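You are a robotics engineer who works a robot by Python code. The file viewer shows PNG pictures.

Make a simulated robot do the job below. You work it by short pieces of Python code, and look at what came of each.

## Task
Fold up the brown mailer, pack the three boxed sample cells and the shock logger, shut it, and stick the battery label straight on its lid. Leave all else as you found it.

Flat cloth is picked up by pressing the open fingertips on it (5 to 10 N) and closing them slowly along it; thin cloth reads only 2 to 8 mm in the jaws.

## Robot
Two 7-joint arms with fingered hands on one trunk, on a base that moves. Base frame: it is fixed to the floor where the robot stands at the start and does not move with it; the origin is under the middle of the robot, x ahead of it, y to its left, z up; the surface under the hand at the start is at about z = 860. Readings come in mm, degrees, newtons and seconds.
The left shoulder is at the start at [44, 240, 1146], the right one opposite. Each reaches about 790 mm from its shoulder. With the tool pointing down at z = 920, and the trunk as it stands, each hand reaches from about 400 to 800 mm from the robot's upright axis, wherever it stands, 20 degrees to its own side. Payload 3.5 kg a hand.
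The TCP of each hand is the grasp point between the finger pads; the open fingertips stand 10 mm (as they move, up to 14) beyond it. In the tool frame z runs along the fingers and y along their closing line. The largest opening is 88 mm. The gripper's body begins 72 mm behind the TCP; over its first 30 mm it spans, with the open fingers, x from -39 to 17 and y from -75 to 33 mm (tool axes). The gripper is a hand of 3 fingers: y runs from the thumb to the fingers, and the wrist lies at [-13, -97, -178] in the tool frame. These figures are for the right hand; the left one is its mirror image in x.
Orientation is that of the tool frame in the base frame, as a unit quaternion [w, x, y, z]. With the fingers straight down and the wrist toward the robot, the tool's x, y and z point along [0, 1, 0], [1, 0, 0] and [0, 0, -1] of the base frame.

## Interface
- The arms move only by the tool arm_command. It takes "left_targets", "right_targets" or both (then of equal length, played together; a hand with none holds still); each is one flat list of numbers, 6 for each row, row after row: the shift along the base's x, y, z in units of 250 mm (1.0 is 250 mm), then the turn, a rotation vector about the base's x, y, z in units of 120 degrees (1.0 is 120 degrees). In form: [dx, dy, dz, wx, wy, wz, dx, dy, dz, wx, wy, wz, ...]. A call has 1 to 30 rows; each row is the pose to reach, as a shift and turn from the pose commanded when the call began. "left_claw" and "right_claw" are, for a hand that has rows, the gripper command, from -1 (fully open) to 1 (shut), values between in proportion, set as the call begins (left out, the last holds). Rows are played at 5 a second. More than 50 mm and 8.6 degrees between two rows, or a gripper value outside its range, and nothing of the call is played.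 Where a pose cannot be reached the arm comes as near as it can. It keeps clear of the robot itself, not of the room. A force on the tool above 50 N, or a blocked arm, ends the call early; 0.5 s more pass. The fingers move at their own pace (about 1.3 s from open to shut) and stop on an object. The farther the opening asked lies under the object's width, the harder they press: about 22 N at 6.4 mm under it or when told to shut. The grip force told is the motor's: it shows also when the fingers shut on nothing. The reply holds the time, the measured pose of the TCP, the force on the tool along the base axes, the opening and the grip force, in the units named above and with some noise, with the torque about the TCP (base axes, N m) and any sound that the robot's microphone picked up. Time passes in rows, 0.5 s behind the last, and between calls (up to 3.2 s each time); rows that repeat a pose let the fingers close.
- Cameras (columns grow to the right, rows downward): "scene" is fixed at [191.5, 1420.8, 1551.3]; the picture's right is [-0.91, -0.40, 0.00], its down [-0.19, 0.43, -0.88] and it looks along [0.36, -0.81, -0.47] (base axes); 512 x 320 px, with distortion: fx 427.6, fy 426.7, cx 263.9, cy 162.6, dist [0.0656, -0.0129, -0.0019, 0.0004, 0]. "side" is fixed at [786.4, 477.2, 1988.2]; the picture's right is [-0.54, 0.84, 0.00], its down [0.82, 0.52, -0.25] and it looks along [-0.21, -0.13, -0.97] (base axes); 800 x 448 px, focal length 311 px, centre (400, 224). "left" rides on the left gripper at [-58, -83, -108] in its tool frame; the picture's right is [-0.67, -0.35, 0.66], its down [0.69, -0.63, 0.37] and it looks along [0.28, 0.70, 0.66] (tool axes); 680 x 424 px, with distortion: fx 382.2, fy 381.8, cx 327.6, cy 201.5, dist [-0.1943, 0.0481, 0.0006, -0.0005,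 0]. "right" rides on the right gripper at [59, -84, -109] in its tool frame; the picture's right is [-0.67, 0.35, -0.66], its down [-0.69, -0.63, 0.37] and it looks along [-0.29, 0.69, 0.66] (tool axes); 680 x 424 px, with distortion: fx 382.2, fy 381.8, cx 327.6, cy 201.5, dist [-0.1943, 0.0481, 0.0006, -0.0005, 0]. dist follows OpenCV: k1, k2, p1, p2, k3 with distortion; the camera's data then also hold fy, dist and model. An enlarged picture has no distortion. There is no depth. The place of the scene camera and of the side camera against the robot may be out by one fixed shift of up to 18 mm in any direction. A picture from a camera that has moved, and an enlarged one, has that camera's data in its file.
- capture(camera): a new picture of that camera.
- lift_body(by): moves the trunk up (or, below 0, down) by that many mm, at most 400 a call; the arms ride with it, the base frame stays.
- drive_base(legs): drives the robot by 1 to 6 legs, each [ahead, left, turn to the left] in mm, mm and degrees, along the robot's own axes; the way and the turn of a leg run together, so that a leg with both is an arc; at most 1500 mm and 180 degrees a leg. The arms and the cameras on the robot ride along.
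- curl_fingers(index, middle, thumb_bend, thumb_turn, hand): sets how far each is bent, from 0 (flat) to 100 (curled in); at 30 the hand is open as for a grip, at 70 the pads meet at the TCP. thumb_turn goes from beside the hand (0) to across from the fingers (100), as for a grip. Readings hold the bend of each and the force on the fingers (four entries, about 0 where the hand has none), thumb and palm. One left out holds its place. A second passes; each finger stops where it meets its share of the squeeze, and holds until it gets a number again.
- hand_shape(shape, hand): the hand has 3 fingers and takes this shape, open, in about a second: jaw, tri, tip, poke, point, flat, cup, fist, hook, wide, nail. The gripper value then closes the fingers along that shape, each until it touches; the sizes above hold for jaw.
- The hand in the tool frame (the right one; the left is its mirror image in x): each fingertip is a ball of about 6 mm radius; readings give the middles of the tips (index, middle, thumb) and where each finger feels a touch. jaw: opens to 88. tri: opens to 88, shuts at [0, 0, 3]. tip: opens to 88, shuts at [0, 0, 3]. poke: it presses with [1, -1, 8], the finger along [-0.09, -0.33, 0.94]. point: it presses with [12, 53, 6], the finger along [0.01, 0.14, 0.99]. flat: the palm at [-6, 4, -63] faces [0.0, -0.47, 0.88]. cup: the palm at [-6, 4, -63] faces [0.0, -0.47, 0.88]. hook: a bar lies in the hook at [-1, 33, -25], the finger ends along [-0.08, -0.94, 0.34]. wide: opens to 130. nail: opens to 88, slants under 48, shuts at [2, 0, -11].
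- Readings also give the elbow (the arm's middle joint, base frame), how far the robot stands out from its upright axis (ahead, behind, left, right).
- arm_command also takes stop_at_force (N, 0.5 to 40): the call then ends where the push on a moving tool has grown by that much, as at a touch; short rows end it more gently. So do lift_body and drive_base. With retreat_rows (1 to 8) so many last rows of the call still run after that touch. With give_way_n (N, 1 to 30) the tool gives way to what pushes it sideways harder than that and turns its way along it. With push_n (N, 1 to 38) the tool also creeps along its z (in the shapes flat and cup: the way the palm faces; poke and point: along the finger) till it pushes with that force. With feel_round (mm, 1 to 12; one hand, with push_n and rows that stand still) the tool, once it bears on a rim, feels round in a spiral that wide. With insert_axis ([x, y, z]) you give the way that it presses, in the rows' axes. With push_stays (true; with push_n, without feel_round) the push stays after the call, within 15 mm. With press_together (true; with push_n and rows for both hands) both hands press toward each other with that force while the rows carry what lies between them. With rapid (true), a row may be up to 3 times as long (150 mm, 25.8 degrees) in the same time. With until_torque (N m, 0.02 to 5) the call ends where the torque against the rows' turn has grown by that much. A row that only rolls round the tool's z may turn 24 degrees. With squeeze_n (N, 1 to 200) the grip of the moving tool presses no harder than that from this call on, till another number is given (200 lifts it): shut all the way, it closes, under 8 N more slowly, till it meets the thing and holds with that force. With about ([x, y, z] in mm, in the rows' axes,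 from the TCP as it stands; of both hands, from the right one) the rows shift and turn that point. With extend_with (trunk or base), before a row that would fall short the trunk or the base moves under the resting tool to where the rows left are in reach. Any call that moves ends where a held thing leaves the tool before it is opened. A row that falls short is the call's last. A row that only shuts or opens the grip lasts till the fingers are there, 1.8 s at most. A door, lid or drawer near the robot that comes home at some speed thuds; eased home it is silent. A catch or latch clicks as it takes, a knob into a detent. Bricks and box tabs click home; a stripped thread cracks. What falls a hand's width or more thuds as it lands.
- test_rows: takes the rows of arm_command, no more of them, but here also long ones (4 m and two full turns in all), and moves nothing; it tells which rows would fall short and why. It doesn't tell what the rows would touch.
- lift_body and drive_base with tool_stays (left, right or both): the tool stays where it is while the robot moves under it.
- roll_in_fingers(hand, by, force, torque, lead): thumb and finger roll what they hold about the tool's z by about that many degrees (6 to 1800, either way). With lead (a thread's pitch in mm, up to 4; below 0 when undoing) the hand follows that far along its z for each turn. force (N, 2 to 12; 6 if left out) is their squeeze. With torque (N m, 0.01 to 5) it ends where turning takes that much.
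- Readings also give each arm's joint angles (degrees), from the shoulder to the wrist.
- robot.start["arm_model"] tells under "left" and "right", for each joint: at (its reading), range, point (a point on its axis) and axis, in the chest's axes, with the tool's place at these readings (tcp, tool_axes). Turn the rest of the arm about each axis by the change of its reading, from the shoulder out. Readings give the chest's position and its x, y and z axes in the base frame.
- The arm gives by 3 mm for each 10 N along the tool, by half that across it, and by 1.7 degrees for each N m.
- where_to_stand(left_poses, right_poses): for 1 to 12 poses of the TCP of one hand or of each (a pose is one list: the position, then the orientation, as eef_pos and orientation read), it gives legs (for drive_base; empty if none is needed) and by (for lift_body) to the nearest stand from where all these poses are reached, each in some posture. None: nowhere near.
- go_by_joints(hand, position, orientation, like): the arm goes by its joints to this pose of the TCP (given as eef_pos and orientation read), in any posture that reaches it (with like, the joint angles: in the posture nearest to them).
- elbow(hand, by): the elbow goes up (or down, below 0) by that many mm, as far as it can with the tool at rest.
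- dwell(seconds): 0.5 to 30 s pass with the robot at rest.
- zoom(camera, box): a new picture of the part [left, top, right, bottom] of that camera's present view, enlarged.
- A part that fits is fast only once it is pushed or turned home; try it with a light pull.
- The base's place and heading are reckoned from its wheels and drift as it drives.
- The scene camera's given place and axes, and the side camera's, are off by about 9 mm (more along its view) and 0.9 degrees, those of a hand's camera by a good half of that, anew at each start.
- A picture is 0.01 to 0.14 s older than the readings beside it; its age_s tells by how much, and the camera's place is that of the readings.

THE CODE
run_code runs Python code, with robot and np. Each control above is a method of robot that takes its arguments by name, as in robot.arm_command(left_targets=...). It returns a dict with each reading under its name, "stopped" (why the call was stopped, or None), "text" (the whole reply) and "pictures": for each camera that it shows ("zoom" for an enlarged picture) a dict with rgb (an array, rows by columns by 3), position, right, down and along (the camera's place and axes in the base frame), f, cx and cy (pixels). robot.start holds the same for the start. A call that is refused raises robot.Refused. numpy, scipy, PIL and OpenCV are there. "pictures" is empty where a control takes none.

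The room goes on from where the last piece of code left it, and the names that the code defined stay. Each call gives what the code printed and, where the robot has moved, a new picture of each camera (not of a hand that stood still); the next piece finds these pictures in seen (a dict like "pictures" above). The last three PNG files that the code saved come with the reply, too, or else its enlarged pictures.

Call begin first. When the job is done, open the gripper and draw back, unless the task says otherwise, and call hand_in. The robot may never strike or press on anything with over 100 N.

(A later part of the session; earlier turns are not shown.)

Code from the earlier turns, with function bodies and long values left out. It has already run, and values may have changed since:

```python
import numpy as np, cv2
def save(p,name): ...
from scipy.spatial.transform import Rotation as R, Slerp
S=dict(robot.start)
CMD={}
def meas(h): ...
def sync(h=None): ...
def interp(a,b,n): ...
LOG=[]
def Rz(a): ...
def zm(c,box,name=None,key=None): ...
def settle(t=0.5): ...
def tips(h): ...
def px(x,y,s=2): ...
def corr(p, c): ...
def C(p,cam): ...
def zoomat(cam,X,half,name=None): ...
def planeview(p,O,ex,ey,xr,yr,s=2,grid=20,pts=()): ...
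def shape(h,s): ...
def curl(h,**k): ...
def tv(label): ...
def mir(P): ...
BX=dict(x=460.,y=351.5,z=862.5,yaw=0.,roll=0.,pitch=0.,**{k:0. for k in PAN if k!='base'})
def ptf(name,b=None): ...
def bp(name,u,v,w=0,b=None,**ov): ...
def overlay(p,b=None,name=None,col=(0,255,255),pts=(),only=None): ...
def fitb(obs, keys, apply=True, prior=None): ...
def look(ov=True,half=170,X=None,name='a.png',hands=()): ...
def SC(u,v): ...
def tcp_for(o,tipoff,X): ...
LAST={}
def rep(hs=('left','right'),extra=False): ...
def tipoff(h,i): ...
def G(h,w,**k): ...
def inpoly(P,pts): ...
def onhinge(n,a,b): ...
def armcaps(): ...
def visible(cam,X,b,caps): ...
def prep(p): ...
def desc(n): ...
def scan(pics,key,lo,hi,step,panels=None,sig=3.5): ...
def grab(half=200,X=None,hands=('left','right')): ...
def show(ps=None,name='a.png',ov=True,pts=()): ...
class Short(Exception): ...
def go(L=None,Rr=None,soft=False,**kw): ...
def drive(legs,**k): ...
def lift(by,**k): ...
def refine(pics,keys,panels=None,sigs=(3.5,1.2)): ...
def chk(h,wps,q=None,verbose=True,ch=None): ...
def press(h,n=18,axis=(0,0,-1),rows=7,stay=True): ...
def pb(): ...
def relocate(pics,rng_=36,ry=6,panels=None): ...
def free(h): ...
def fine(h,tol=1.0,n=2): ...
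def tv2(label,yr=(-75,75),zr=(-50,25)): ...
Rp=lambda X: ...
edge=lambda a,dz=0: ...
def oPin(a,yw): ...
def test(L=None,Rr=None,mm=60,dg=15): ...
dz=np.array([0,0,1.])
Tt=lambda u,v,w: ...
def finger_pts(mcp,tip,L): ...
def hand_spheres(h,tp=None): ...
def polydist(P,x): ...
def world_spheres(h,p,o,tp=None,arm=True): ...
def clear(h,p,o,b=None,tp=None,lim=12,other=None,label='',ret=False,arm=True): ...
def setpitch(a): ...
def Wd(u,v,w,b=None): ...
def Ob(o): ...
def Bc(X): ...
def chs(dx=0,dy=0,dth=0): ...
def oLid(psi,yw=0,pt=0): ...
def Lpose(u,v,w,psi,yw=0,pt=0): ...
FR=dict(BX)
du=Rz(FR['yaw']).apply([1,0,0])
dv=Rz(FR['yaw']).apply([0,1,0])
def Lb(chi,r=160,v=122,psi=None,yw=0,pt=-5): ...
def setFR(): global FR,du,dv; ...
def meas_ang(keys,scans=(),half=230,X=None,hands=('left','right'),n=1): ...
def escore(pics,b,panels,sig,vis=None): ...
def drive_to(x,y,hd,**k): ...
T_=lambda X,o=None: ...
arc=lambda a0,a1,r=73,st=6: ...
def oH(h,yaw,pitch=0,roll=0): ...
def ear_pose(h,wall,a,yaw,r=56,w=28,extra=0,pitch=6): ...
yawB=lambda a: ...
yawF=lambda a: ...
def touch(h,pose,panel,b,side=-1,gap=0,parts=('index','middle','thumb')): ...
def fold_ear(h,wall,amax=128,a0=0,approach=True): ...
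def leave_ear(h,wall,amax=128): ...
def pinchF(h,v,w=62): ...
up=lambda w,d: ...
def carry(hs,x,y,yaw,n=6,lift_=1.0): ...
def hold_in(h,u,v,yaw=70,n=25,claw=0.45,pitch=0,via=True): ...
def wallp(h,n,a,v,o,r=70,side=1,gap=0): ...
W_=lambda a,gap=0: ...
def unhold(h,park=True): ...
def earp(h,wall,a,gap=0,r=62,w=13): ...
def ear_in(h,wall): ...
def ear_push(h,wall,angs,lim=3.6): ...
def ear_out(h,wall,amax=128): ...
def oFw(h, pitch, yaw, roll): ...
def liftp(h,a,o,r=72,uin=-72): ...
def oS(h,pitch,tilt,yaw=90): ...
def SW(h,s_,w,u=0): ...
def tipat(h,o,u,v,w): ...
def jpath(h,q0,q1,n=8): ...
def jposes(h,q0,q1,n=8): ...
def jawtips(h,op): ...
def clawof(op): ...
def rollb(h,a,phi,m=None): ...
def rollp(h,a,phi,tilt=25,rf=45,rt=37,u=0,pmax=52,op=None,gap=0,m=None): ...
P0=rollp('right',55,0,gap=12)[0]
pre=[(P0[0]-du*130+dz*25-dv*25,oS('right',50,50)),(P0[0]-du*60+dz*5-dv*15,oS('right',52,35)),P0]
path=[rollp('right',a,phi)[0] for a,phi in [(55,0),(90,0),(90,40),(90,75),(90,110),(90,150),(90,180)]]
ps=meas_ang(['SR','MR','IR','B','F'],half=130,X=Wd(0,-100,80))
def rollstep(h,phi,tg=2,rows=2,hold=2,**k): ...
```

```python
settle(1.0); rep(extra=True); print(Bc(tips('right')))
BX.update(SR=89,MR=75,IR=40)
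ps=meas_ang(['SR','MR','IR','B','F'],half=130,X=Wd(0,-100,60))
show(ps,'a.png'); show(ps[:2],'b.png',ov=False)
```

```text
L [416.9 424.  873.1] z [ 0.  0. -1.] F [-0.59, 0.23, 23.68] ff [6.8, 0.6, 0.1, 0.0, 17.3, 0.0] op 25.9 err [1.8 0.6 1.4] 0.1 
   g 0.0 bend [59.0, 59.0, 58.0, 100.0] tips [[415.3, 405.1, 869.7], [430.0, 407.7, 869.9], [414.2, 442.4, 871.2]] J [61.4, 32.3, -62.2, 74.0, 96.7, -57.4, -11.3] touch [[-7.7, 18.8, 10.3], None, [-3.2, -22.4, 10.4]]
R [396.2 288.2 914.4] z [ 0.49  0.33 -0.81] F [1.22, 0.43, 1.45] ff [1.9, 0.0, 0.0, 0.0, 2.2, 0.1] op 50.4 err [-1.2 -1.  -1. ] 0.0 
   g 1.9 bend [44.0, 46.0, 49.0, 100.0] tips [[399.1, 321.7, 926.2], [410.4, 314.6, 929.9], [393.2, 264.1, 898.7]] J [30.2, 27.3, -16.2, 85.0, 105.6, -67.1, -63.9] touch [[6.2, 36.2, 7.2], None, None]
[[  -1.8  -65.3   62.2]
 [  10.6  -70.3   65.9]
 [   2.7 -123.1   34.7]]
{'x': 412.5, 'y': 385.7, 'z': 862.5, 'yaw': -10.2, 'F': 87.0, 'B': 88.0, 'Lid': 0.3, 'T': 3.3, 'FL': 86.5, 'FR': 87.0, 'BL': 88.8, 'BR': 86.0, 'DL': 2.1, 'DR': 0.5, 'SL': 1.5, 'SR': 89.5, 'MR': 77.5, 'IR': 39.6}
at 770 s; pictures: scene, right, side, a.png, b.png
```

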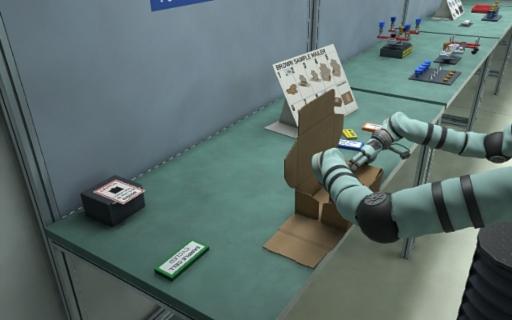

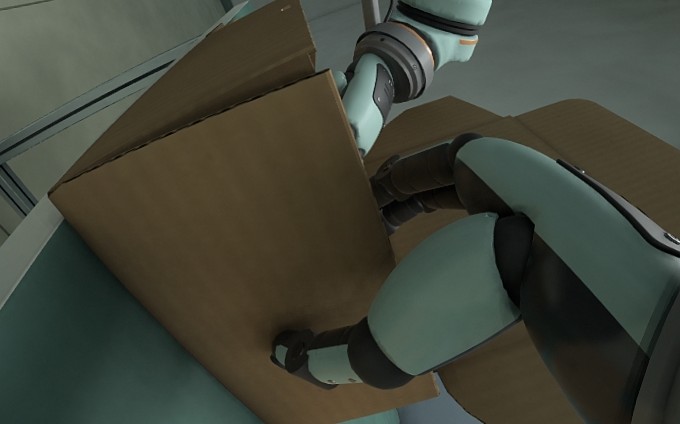

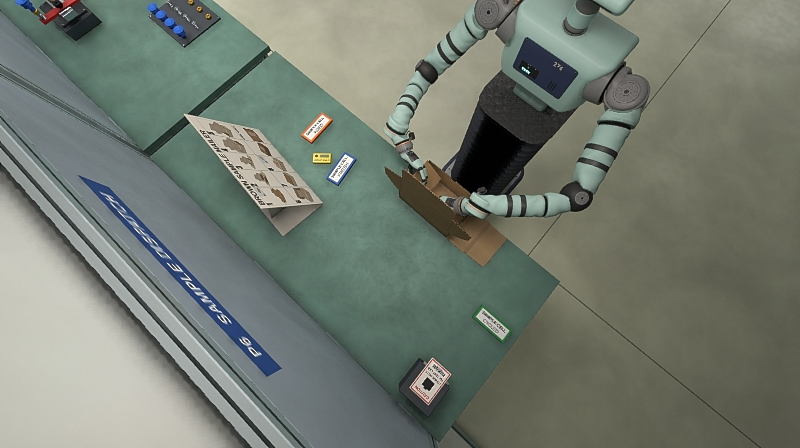

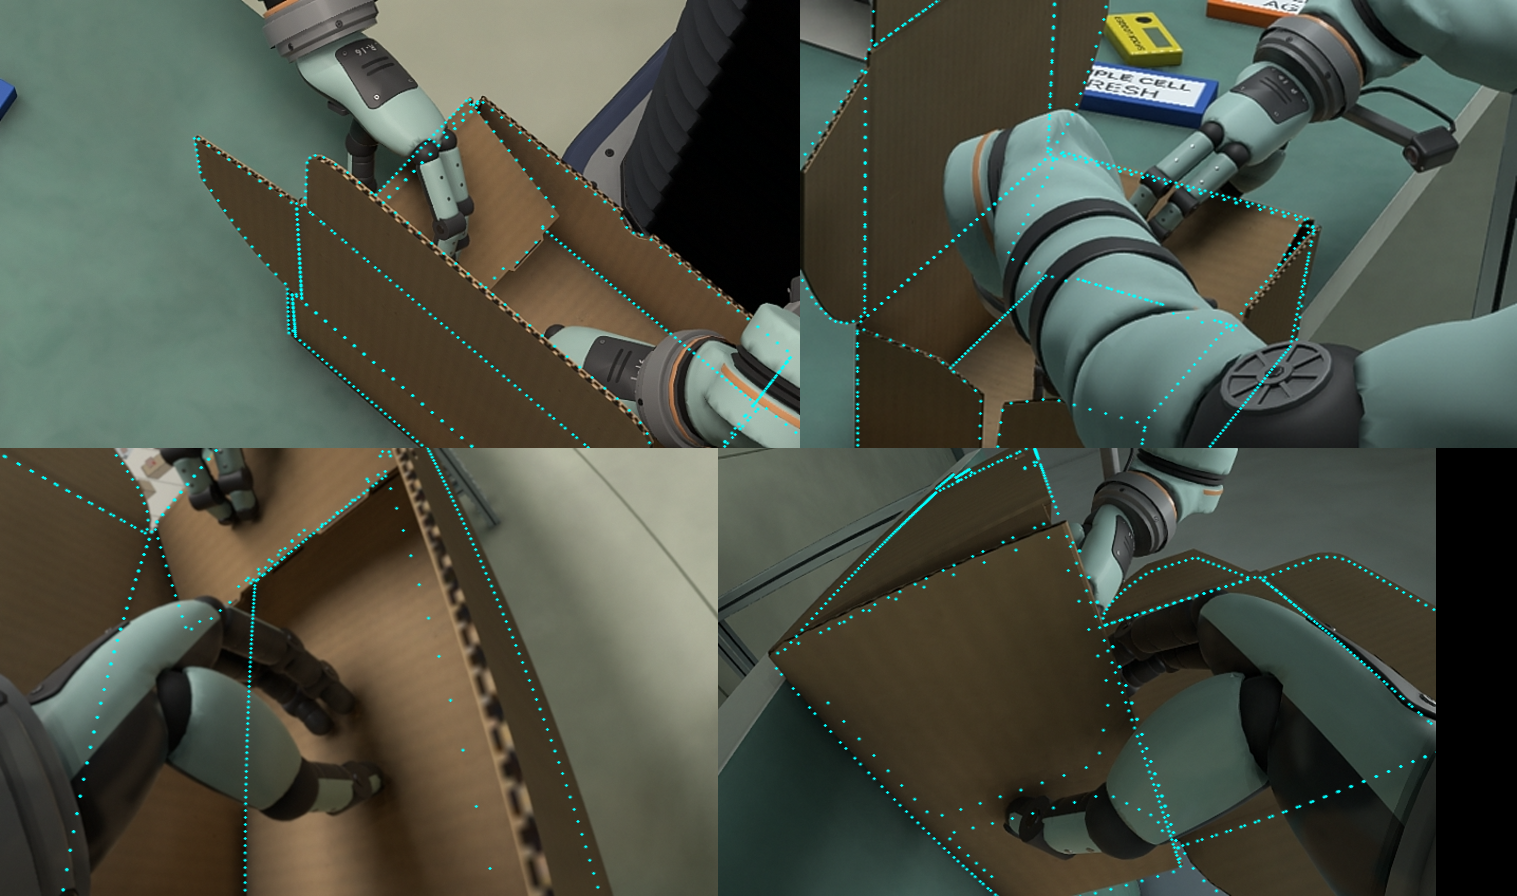

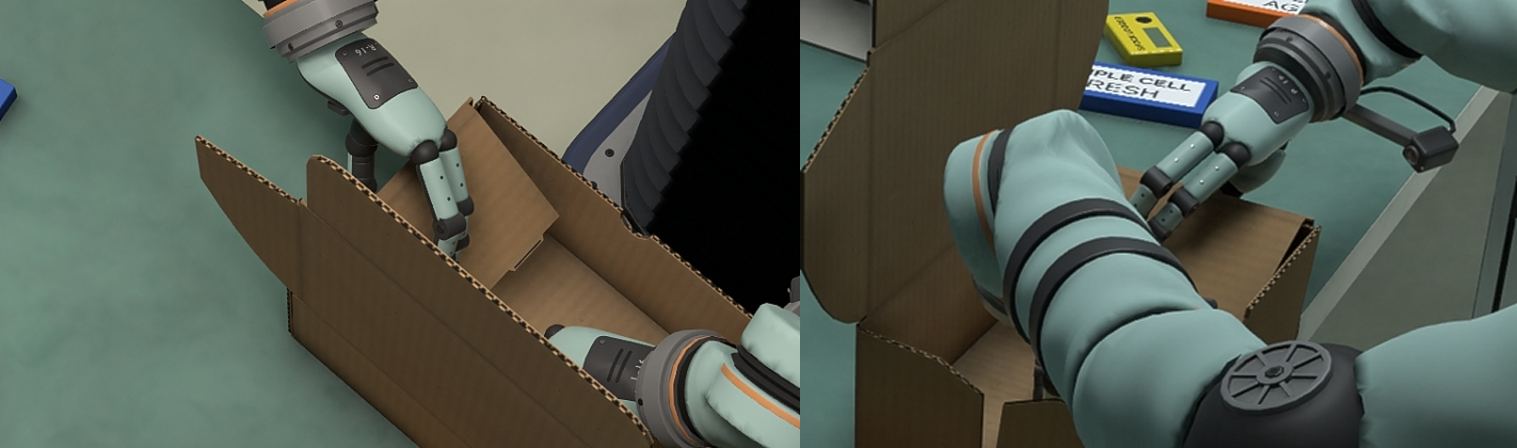

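```python
def rollstep(h,phi,tg=2,rows=2,hold=4,sq=None,**k):
    P,op,pit,b,tp=rollp(h,90,phi,**k)
    op2=min(88,op+tg); P=rollp(h,90,phi,op=op2,**k)[0]
    kw={h[0]+'c':clawof(op2)}
    if sq: kw['squeeze_n']=sq
    cur=CMD[h]; r=G(h,interp(cur,P,rows),hold=hold,quiet=True,soft=True,**kw)
    T=Bc(tips(h)); F=r.get(h+'_mean force',r[h+'_contact_force']); print(phi,'op',round(op2),S[h+'_opening'],'F',np.round(Rz(-FR['yaw']).apply(F),1),'ff',S[h+'_finger forces'],'tips',T[0],T[2],(S['stopped'] or '')[:60])
    return np.linalg.norm(F)
for f in (132,144,155,163):
    if rollstep('right',f)>7: break
BX.update(SR=89,MR=88,IR=f-90)
ps=meas_ang(['SR','MR','IR','B','F'],half=130,X=Wd(0,-100,60))
show(ps,'a.png'); show(ps,'b.png',ov=False)
```

```text
132 op 46 44.3 F [2.2 0.5 2. ] ff [2.0, 0.0, 0.0, 0.0, 0.5, 0.1] tips [ -5.2 -69.9  54.5] [  -1.7 -124.7   36.9] 
144 op 39 37.1 F [0.3 1.4 1.4] ff [1.7, 0.4, 0.0, 0.0, 0.2, 0.1] tips [ -5.5 -76.1  48.3] [  -1.9 -123.7   38.4] 
155 op 31 29.9 F [0.5 0.6 0.8] ff [1.8, 0.2, 0.0, 0.0, 0.3, 0.1] tips [ -6.3 -82.   39.3] [  -1.9 -123.8   37. ] 
163 op 25 24.7 F [0.6 1.1 0.3] ff [1.6, 0.5, 0.0, 0.0, 0.6, 0.0] tips [ -6.7 -91.7  37.1] [  -2.4 -124.7   37.6] 
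{'x': 412.5, 'y': 385.7, 'z': 862.5, 'yaw': -10.2, 'F': 87.1, 'B': 88.0, 'Lid': 0.3, 'T': 3.3, 'FL': 86.5, 'FR': 87.0, 'BL': 88.8, 'BR': 86.0, 'DL': 2.1, 'DR': 0.5, 'SL': 1.5, 'SR': 90.0, 'MR': 86.5, 'IR': 73.0}
at 777 s; pictures: scene, right, left, side, a.png, b.png
```

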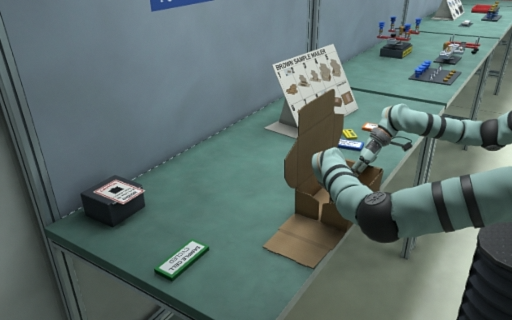

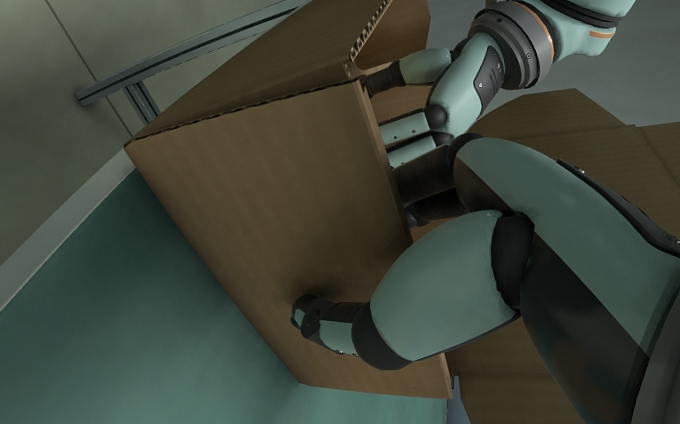

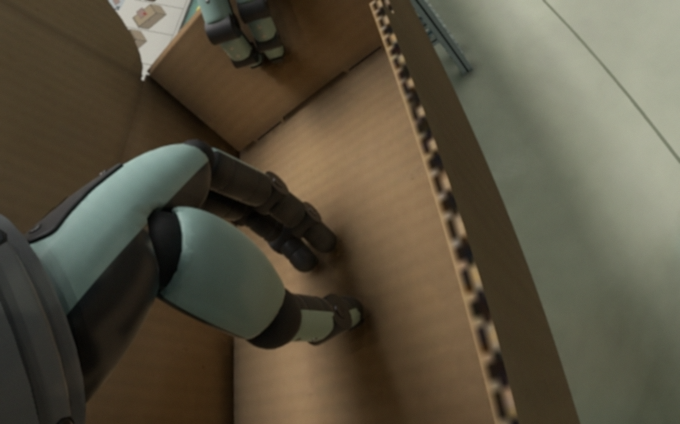

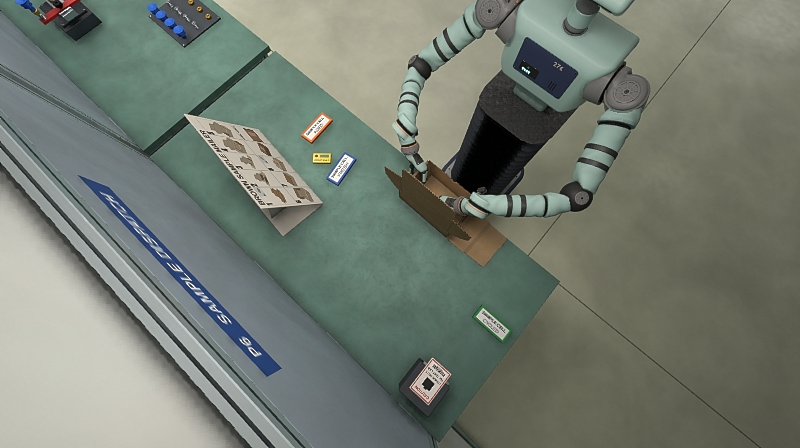

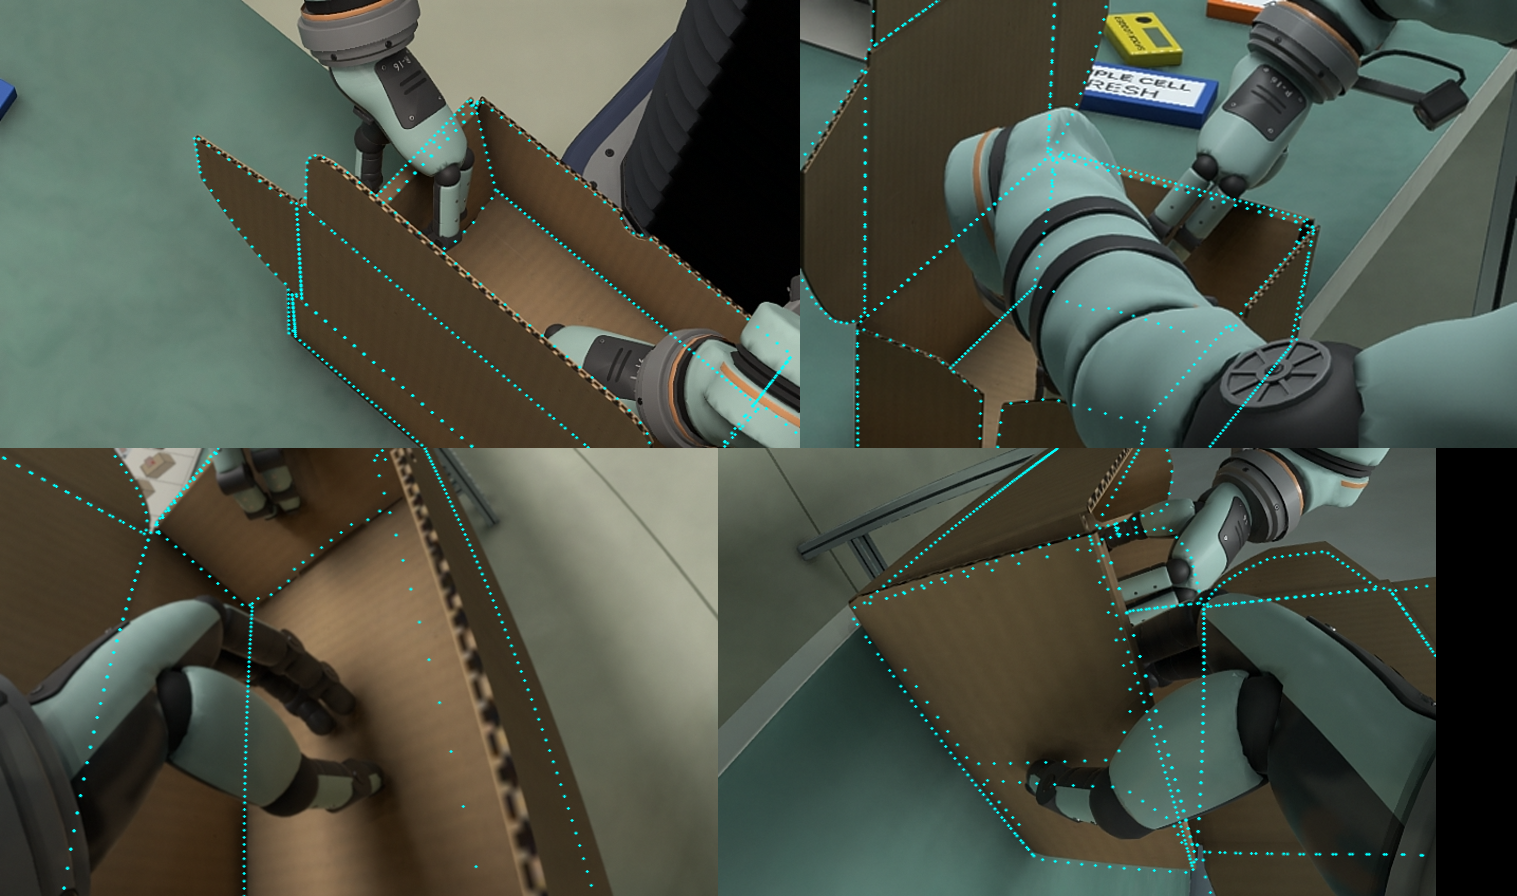

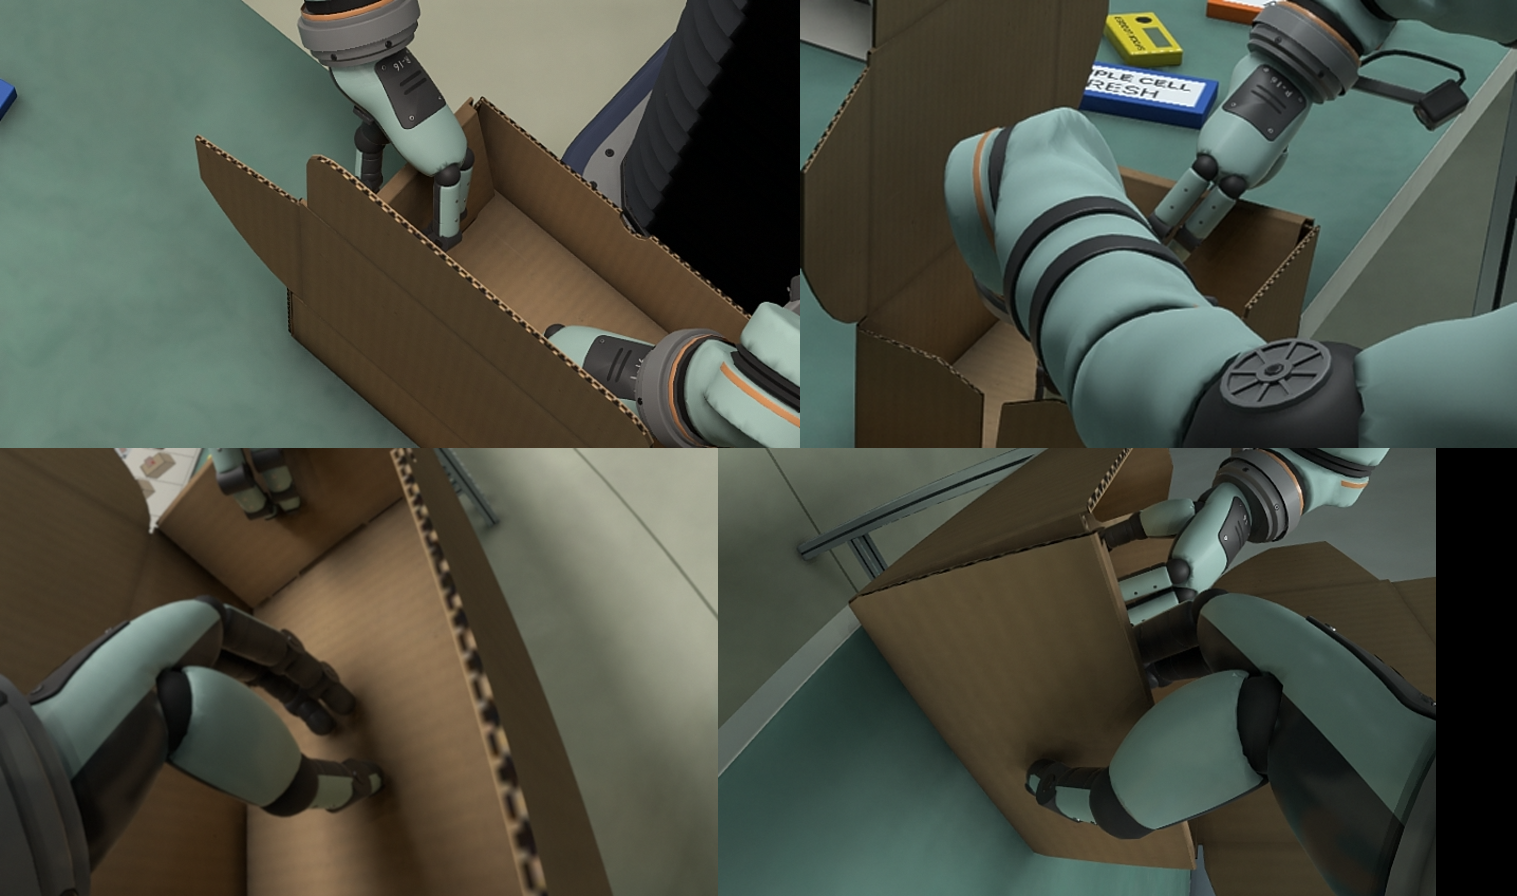

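```python
for f,tg_ in ((170,1),(176,0),(180,-2)):
    if rollstep('right',f,tg=tg_,hold=5,sq=12)>8: break
print(LOG[-1][-700:])
ps=grab(130,Wd(0,-100,60)); show(ps,'b.png',ov=False)
```

```text
170 op 19 21.7 F [0.5 2.7 4. ] ff [6.8, 2.5, 0.1, 0.1, 5.5, 0.0] tips [ -6.8 -92.3  33.9] [  -2.8 -123.2   38. ] 
176 op 13 23.4 F [-0.7  4.4  5.4] ff [9.2, 3.8, 0.0, 0.1, 7.3, 0.0] tips [ -6.5 -92.7  32.9] [  -2.8 -122.5   37.1] 
180 op 8 23.6 F [1.6 6.  4.1] ff [9.8, 4.4, 0.0, 0.0, 6.6, 0.0] tips [ -6.9 -92.9  32.8] [  -3.2 -122.6   37.8] 
gripper_force: 12.5
right_shape: jaw
right_bend: [58.0, 59.0, 63.0, 100.0]
right_finger forces: [9.8, 4.4, 0.0, 0.0, 6.6, 0.0]
right_fingertips: [[5.4, 19.6, 3.4], [-9.9, 19.7, 2.9], [0.4, -10.2, 1.5]]
right_touch: [[4.7, 17.2, 4.2], [-8.7, 15.8, 4.3], [0.2, -6.0, 0.6]]
right_joint angles: [39.2, 33.8, -30.3, 92.6, 83.6, -76.9, -39.1]
right_elbow: [52.0, 79.4, 1025.4]
right joints allow a turn about the tool's z of: [90.0, -260.0]
trunk travel left (down, up): [-292.0, 163.0]
robot x, y, heading: [-112.3, 484.6, -10.0]
stands out: [566.0, 262.0, 399.0, 447.0]
chest position: [-120.7, 486.2, 1214.8]
chest axes: [[0.9824, -0.1725, -0.0714], [0.1729, 0.9849, -0.0006], [0.0704, -0.0118, 0.9974]]
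at 782 s; pictures: scene, right, side, b.png
```

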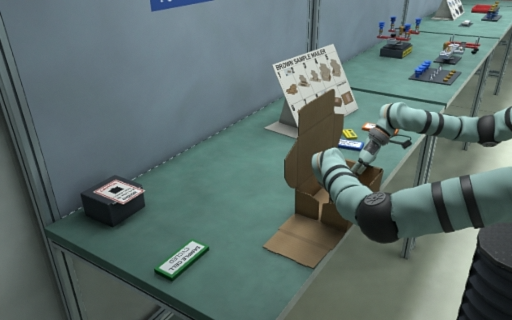

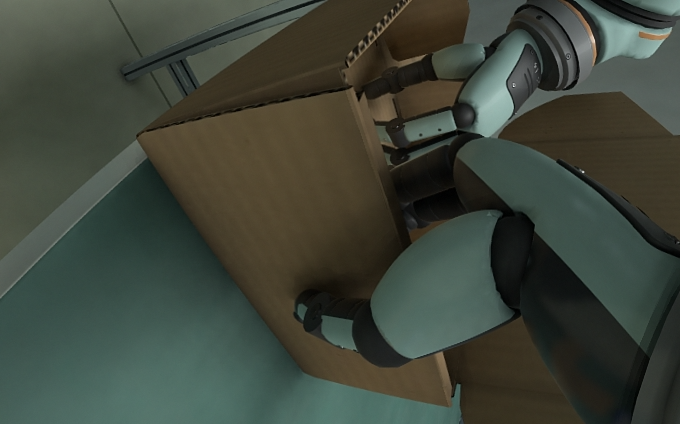

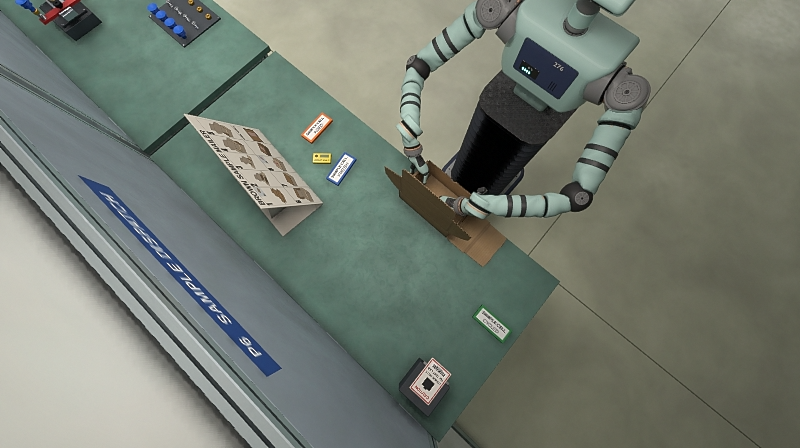

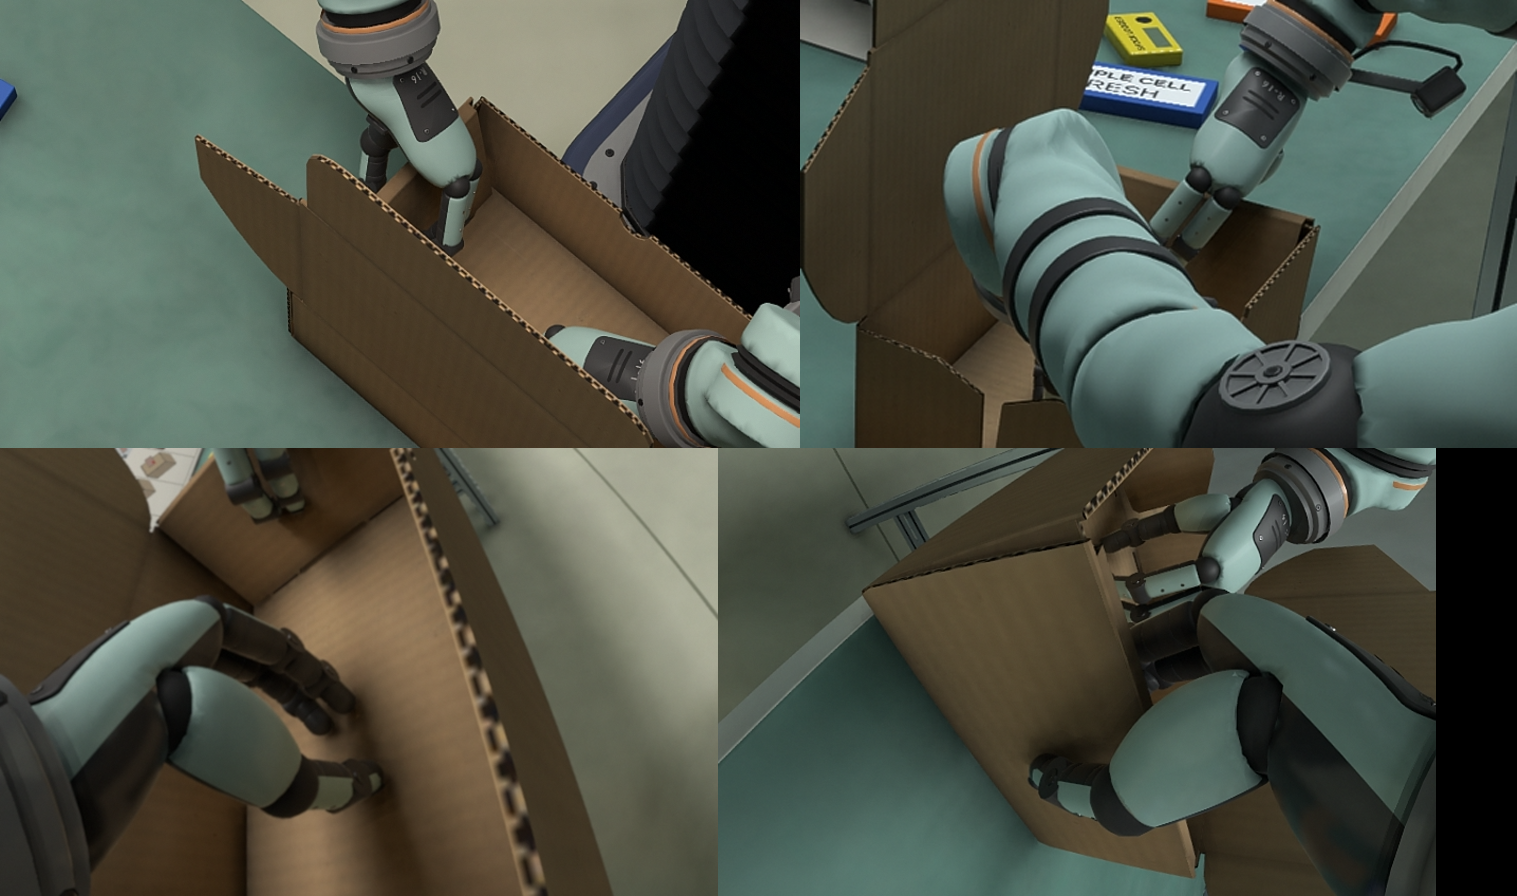

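```python
print([l for t in LOG[-4:] for l in t.split('\n') if 'sound' in l or 'click' in l or 'microph' in l])
save(zm('left',[200,20,420,170]),'a.png')
zoomat('side',Wd(-35,-100,30),45,'b.png')
zoomat('scene',Wd(-60,-110,70),45,'c.png')
```

```text
[]
at 782 s; pictures: a.png, b.png, c.png
```

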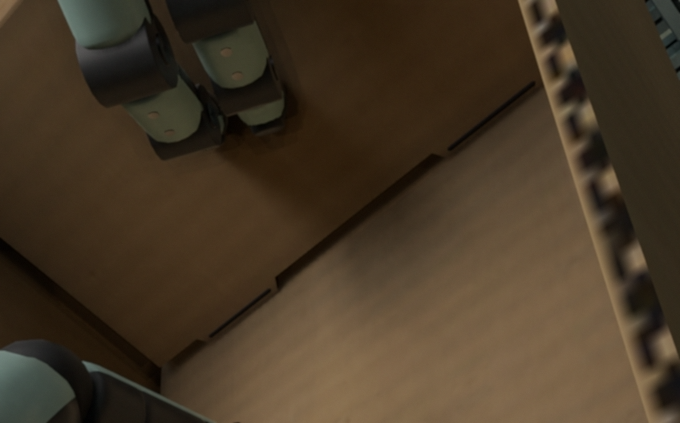

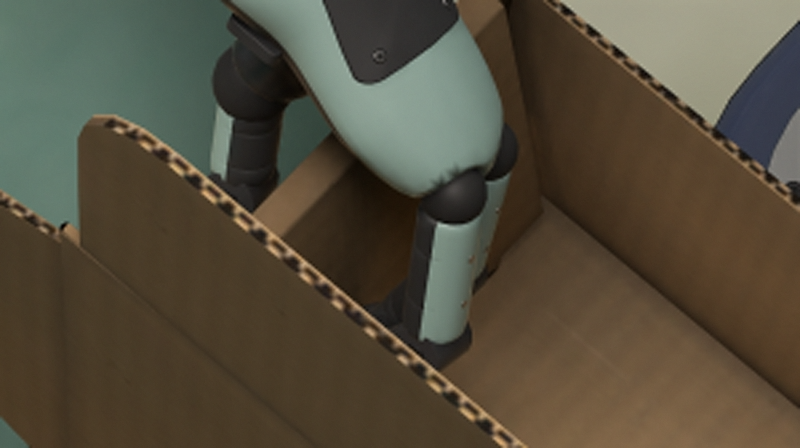

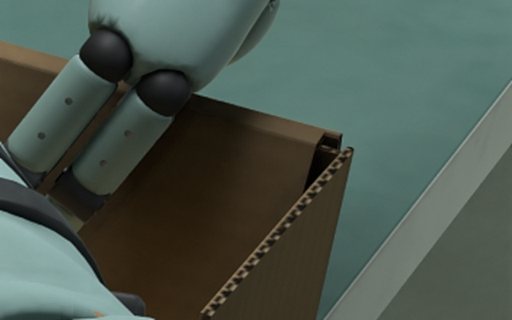

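```python
def st(h):
    T=Bc(tips(h)); F=LAST.get(h+'_mean force',S[h+'_contact_force']); print('op',S[h+'_opening'],'g',S[h+'_gripper_force'],'F',np.round(Rz(-FR['yaw']).apply(F),1),'ff',S[h+'_finger forces'],'tips',T[0],T[1],T[2],(S['stopped'] or '')[:60])
def rot_about(pose,X,Q): return (X+Q.apply(pose[0]-X),Q*pose[1])
h='right'; sync(h); th=tips(h)[2]
for k in range(3):
    P=rot_about(CMD[h],th,R.from_rotvec(du*np.radians(5)))
    G(h,P,hold=4,dg=2.5,quiet=True,soft=True,rc=1,squeeze_n=16); st(h)
    if S[h+'_opening']<14: break
save(zm('left',[200,20,420,170]),'a.png')
```

```text
op 22.8 g 15.8 F [0.2 5.2 2.1] ff [9.8, 5.9, 0.0, 0.0, 10.0, 0.0] tips [ -5.3 -92.3  35.3] [  7.6 -93.1  41.9] [  -0.9 -121.3   38.7] 
op 22.8 g 15.9 F [-2.1  4.9  0.1] ff [8.8, 4.9, 0.0, 0.1, 10.1, 0.1] tips [ -4.9 -93.8  37.3] [  7.8 -95.4  44.4] [  -1.1 -122.7   38.4] 
op 23.3 g 15.6 F [-1.3  4.5  0.1] ff [7.7, 4.7, 0.0, 0.0, 9.8, 0.1] tips [ -5.  -95.1  36.5] [  7.1 -96.2  43.2] [  -1.8 -122.    35.4]
at 787 s; pictures: scene, right, side, a.png
```

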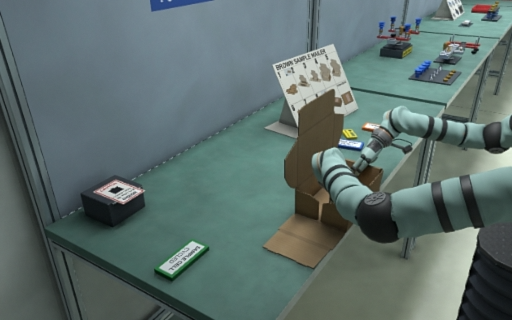

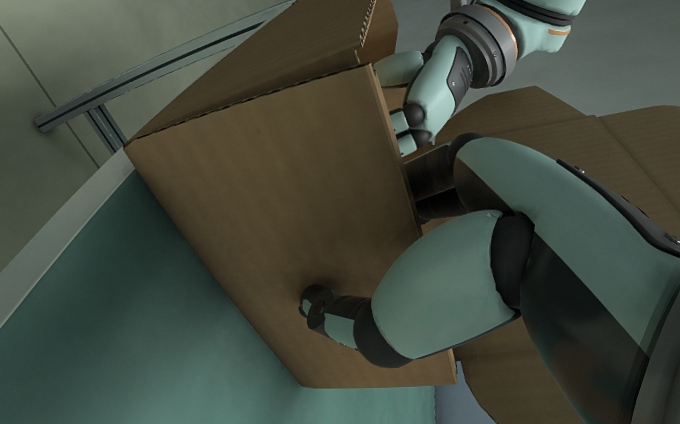

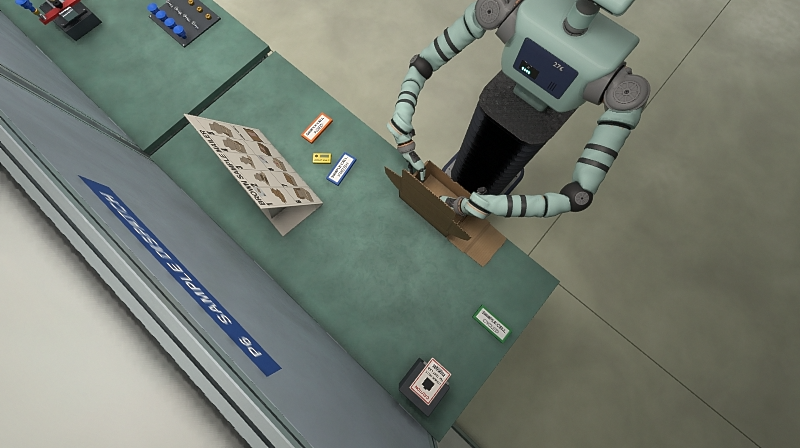

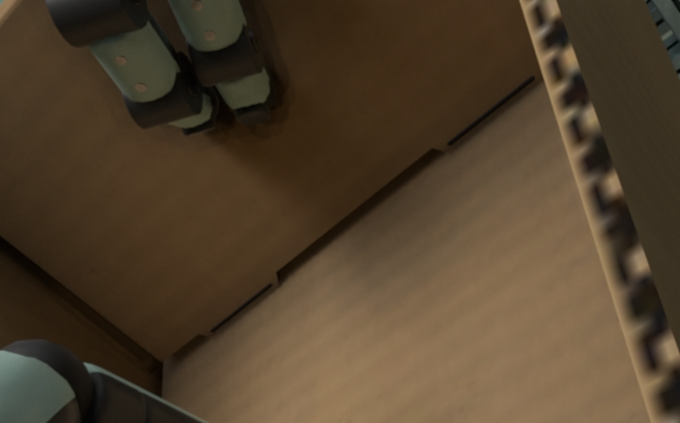

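```python
h='right'
def pinchS(h,w,s_,pitch,tilt,u=0): return (SW(h,s_,w,u),oS(h,pitch,tilt))
for w_ in (26,22):
    clear(h,*pinchS(h,w_,6,3,5),b=rollb(h,90,178),tp=jawtips(h,11),other=meas('left'),lim=9,label=str(w_))
    clear(h,*pinchS(h,w_,13,3,5),b=rollb(h,90,163),tp=jawtips(h,30),other=meas('left'),lim=9,label=str(w_))
sync(h); W=[pinchS(h,36,12,5,15),pinchS(h,24,13,4,5)]
print(chk(h,W)); 
if test(Rr=W):
    G(h,(None,None),hold=2,rc=clawof(31),quiet=True,soft=True); st(h)
    G(h,W,mm=5,dg=4,hold=3,quiet=True,soft=True); st(h); rep([h])
save(zm('left',[200,20,420,170]),'a.png')
```

```text
26 right thumb2/BR:-2 thumb2/SR:-2 thumb2/FR:0 middle2/IR:1 index2/IR:1 thumb0/SR:7 thumb0/MR:7 thumb2/IR:7 thumb0/FR:8
26 right thumb2/BR:0 thumb2/SR:0 thumb2/FR:1 middle2/IR:2 index2/IR:2 thumb0/SR:3 thumb0/MR:3 thumb0/FR:6 thumb0/BR:7
22 right thumb2/BR:-2 thumb2/SR:-2 thumb2/FR:0 middle2/IR:1 index2/IR:1 palm/MR:5 palm/IR:5 thumb0/SR:7 palm/SR:7
22 right thumb2/BR:0 thumb2/SR:0 thumb2/FR:1 middle2/IR:1 index2/IR:1 thumb0/SR:2 thumb0/MR:2 thumb0/FR:6 thumb0/BR:7
chk right ok (55, 1, [49.0, 32.0, -35.0, 71.0, 108.0, -84.0, -41.0]) end [ 49.  32. -35.  71. 108. -84. -41.] elbow [  96.   95. 1051.]
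True
2 rows: every row is in reach
op 30.9 g 0.1 F [ 0.1  1.9 -0.1] ff [0.9, 0.4, 0.1, 0.0, 0.0, 0.0] tips [ -4.8 -89.3  38.4] [  6.3 -91.2  45.3] [  -1.6 -126.4   35.5] 
op 27.9 g 0.0 F [ 0.5 -3.5  5. ] ff [0.5, 2.1, 0.1, 0.0, 6.0, 0.0] tips [ -6.1 -85.7  26.3] [  7.7 -87.8  26.8] [  -0.7 -120.8   26.2] 
R [391.9 280.4 891.8] z [ 0.1   0.05 -0.99] F [-0.13, -3.52, 5.0] ff [0.5, 2.1, 0.1, 0.0, 6.0, 0.0] op 27.9 err [-1.8 -1.5  3.8] 0.4
at 791 s; pictures: scene, right, side, a.png
```

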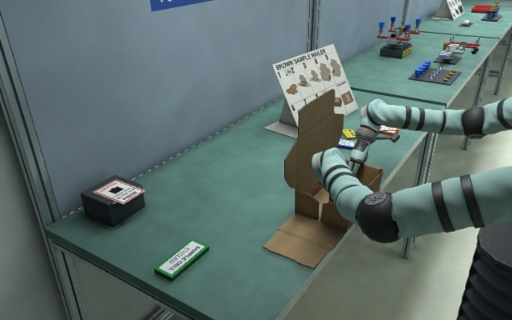

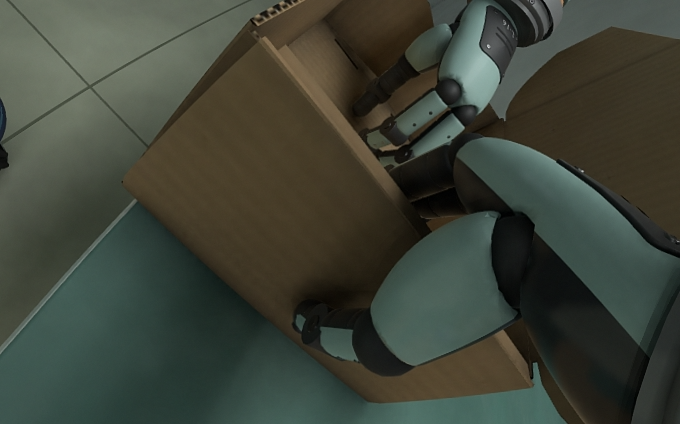

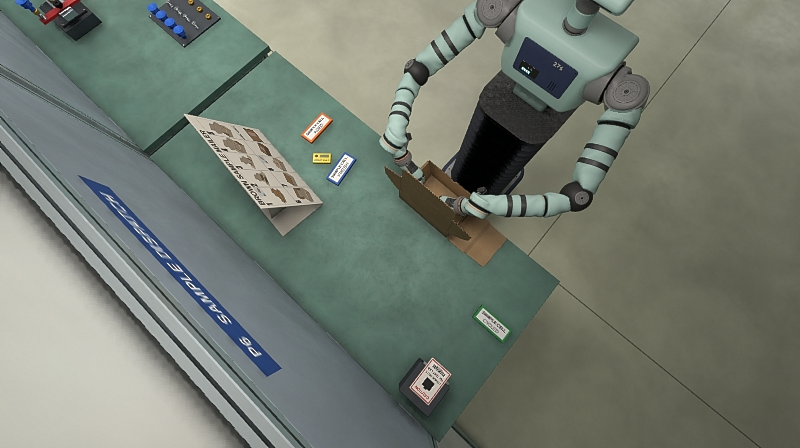

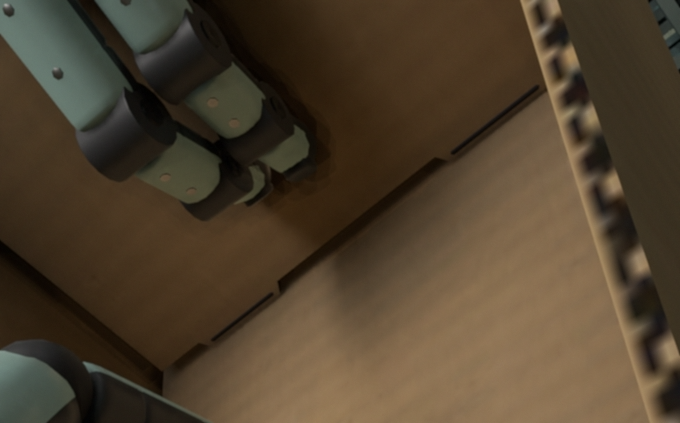

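```python
G(h,pinchS(h,23,9,4,5),mm=2,hold=2,quiet=True,soft=True); st(h)
G(h,pinchS(h,25,6,6,5),mm=1.5,hold=6,rc=1,squeeze_n=25,quiet=True,soft=True); st(h)
print([l for t in LOG[-2:] for l in t.split('\n') if 'sound' in l or 'click' in l or 'microph' in l])
save(zm('left',[200,20,420,170]),'a.png')
```

```text
op 28.8 g 0.1 F [ 0.6 -1.9  5.2] ff [2.3, 4.5, 0.1, 0.1, 7.3, 0.0] tips [ -5.2 -88.2  26.8] [  8.6 -88.9  28.6] [  -0.2 -121.3   27.3] 
op 20.5 g 15.2 F [1.3 1.5 0.3] ff [10.2, 5.7, 0.0, 0.1, 14.6, 0.1] tips [ -5.5 -95.8  27.3] [  8.6 -94.4  30.2] [ 1.000e-01 -1.215e+02  2.720e+01] 
[]
at 795 s; pictures: scene, right, side, a.png
```

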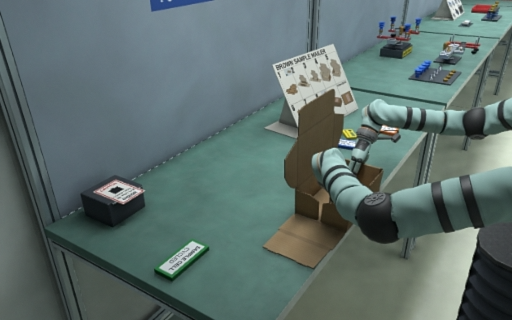

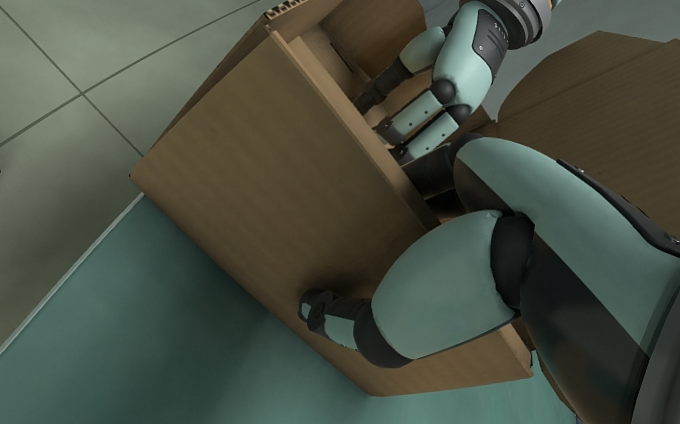

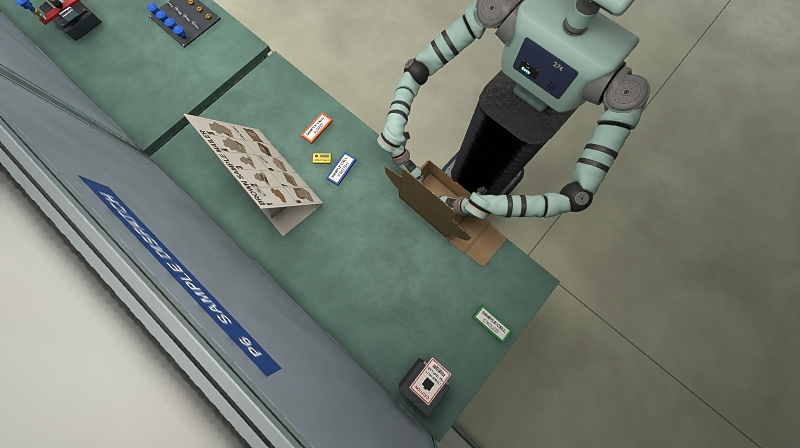

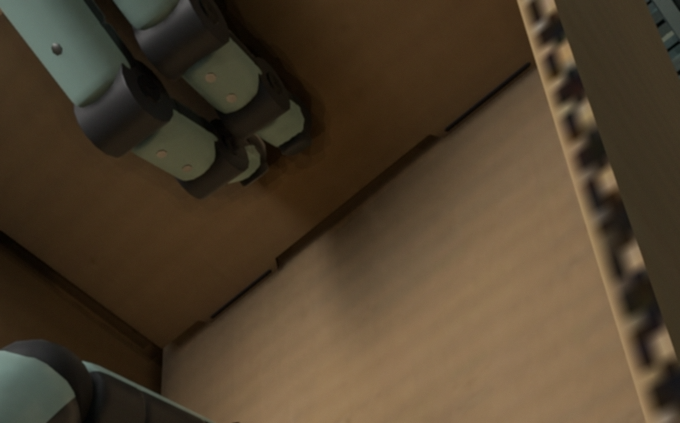

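```python
def snd(n=1): return [l for t in LOG[-n:] for l in t.split('\n') if 'sound' in l or 'click' in l or 'microph' in l or 'hear' in l]
G(h,(None,None),hold=6,rc=1,squeeze_n=200,quiet=True,soft=True); st(h); print(snd())
if S[h+'_opening']>15:
    G(h,pinchS(h,26,4,10,5),mm=1,dg=2,hold=5,quiet=True,soft=True); st(h); print(snd())
rep()
save(zm('left',[200,20,420,170]),'a.png')
```

```text
op 20.3 g 15.3 F [1.5 0.9 0.6] ff [8.1, 4.9, 0.1, 0.0, 12.1, 0.0] tips [ -5.3 -94.1  27.3] [  8.4 -94.8  27.8] [ 1.000e-01 -1.215e+02  2.740e+01] 
[]
op 18.1 g 22.5 F [ 0.9  2.8 -3.1] ff [10.5, 5.7, 0.0, 0.0, 13.5, 0.1] tips [ -5.6 -98.8  27.6] [  6.3 -99.8  29.4] [   0.  -122.1   27.1] 
[]
L [414.4 422.  872.8] z [ 0. -0. -1.] F [-0.78, -0.12, 24.74] ff [8.2, 0.0, 0.0, 0.0, 16.7, 0.0] op 27.2 err [-0.7 -1.4  1.1] 0.0 
R [391.  271.6 891.8] z [ 0.12  0.16 -0.98] F [1.35, 2.59, -3.08] ff [10.5, 5.7, 0.0, 0.0, 13.5, 0.1] op 18.1 err [-1.1 -1.4  1.8] 0.3
at 798 s; pictures: scene, right, side, a.png
```

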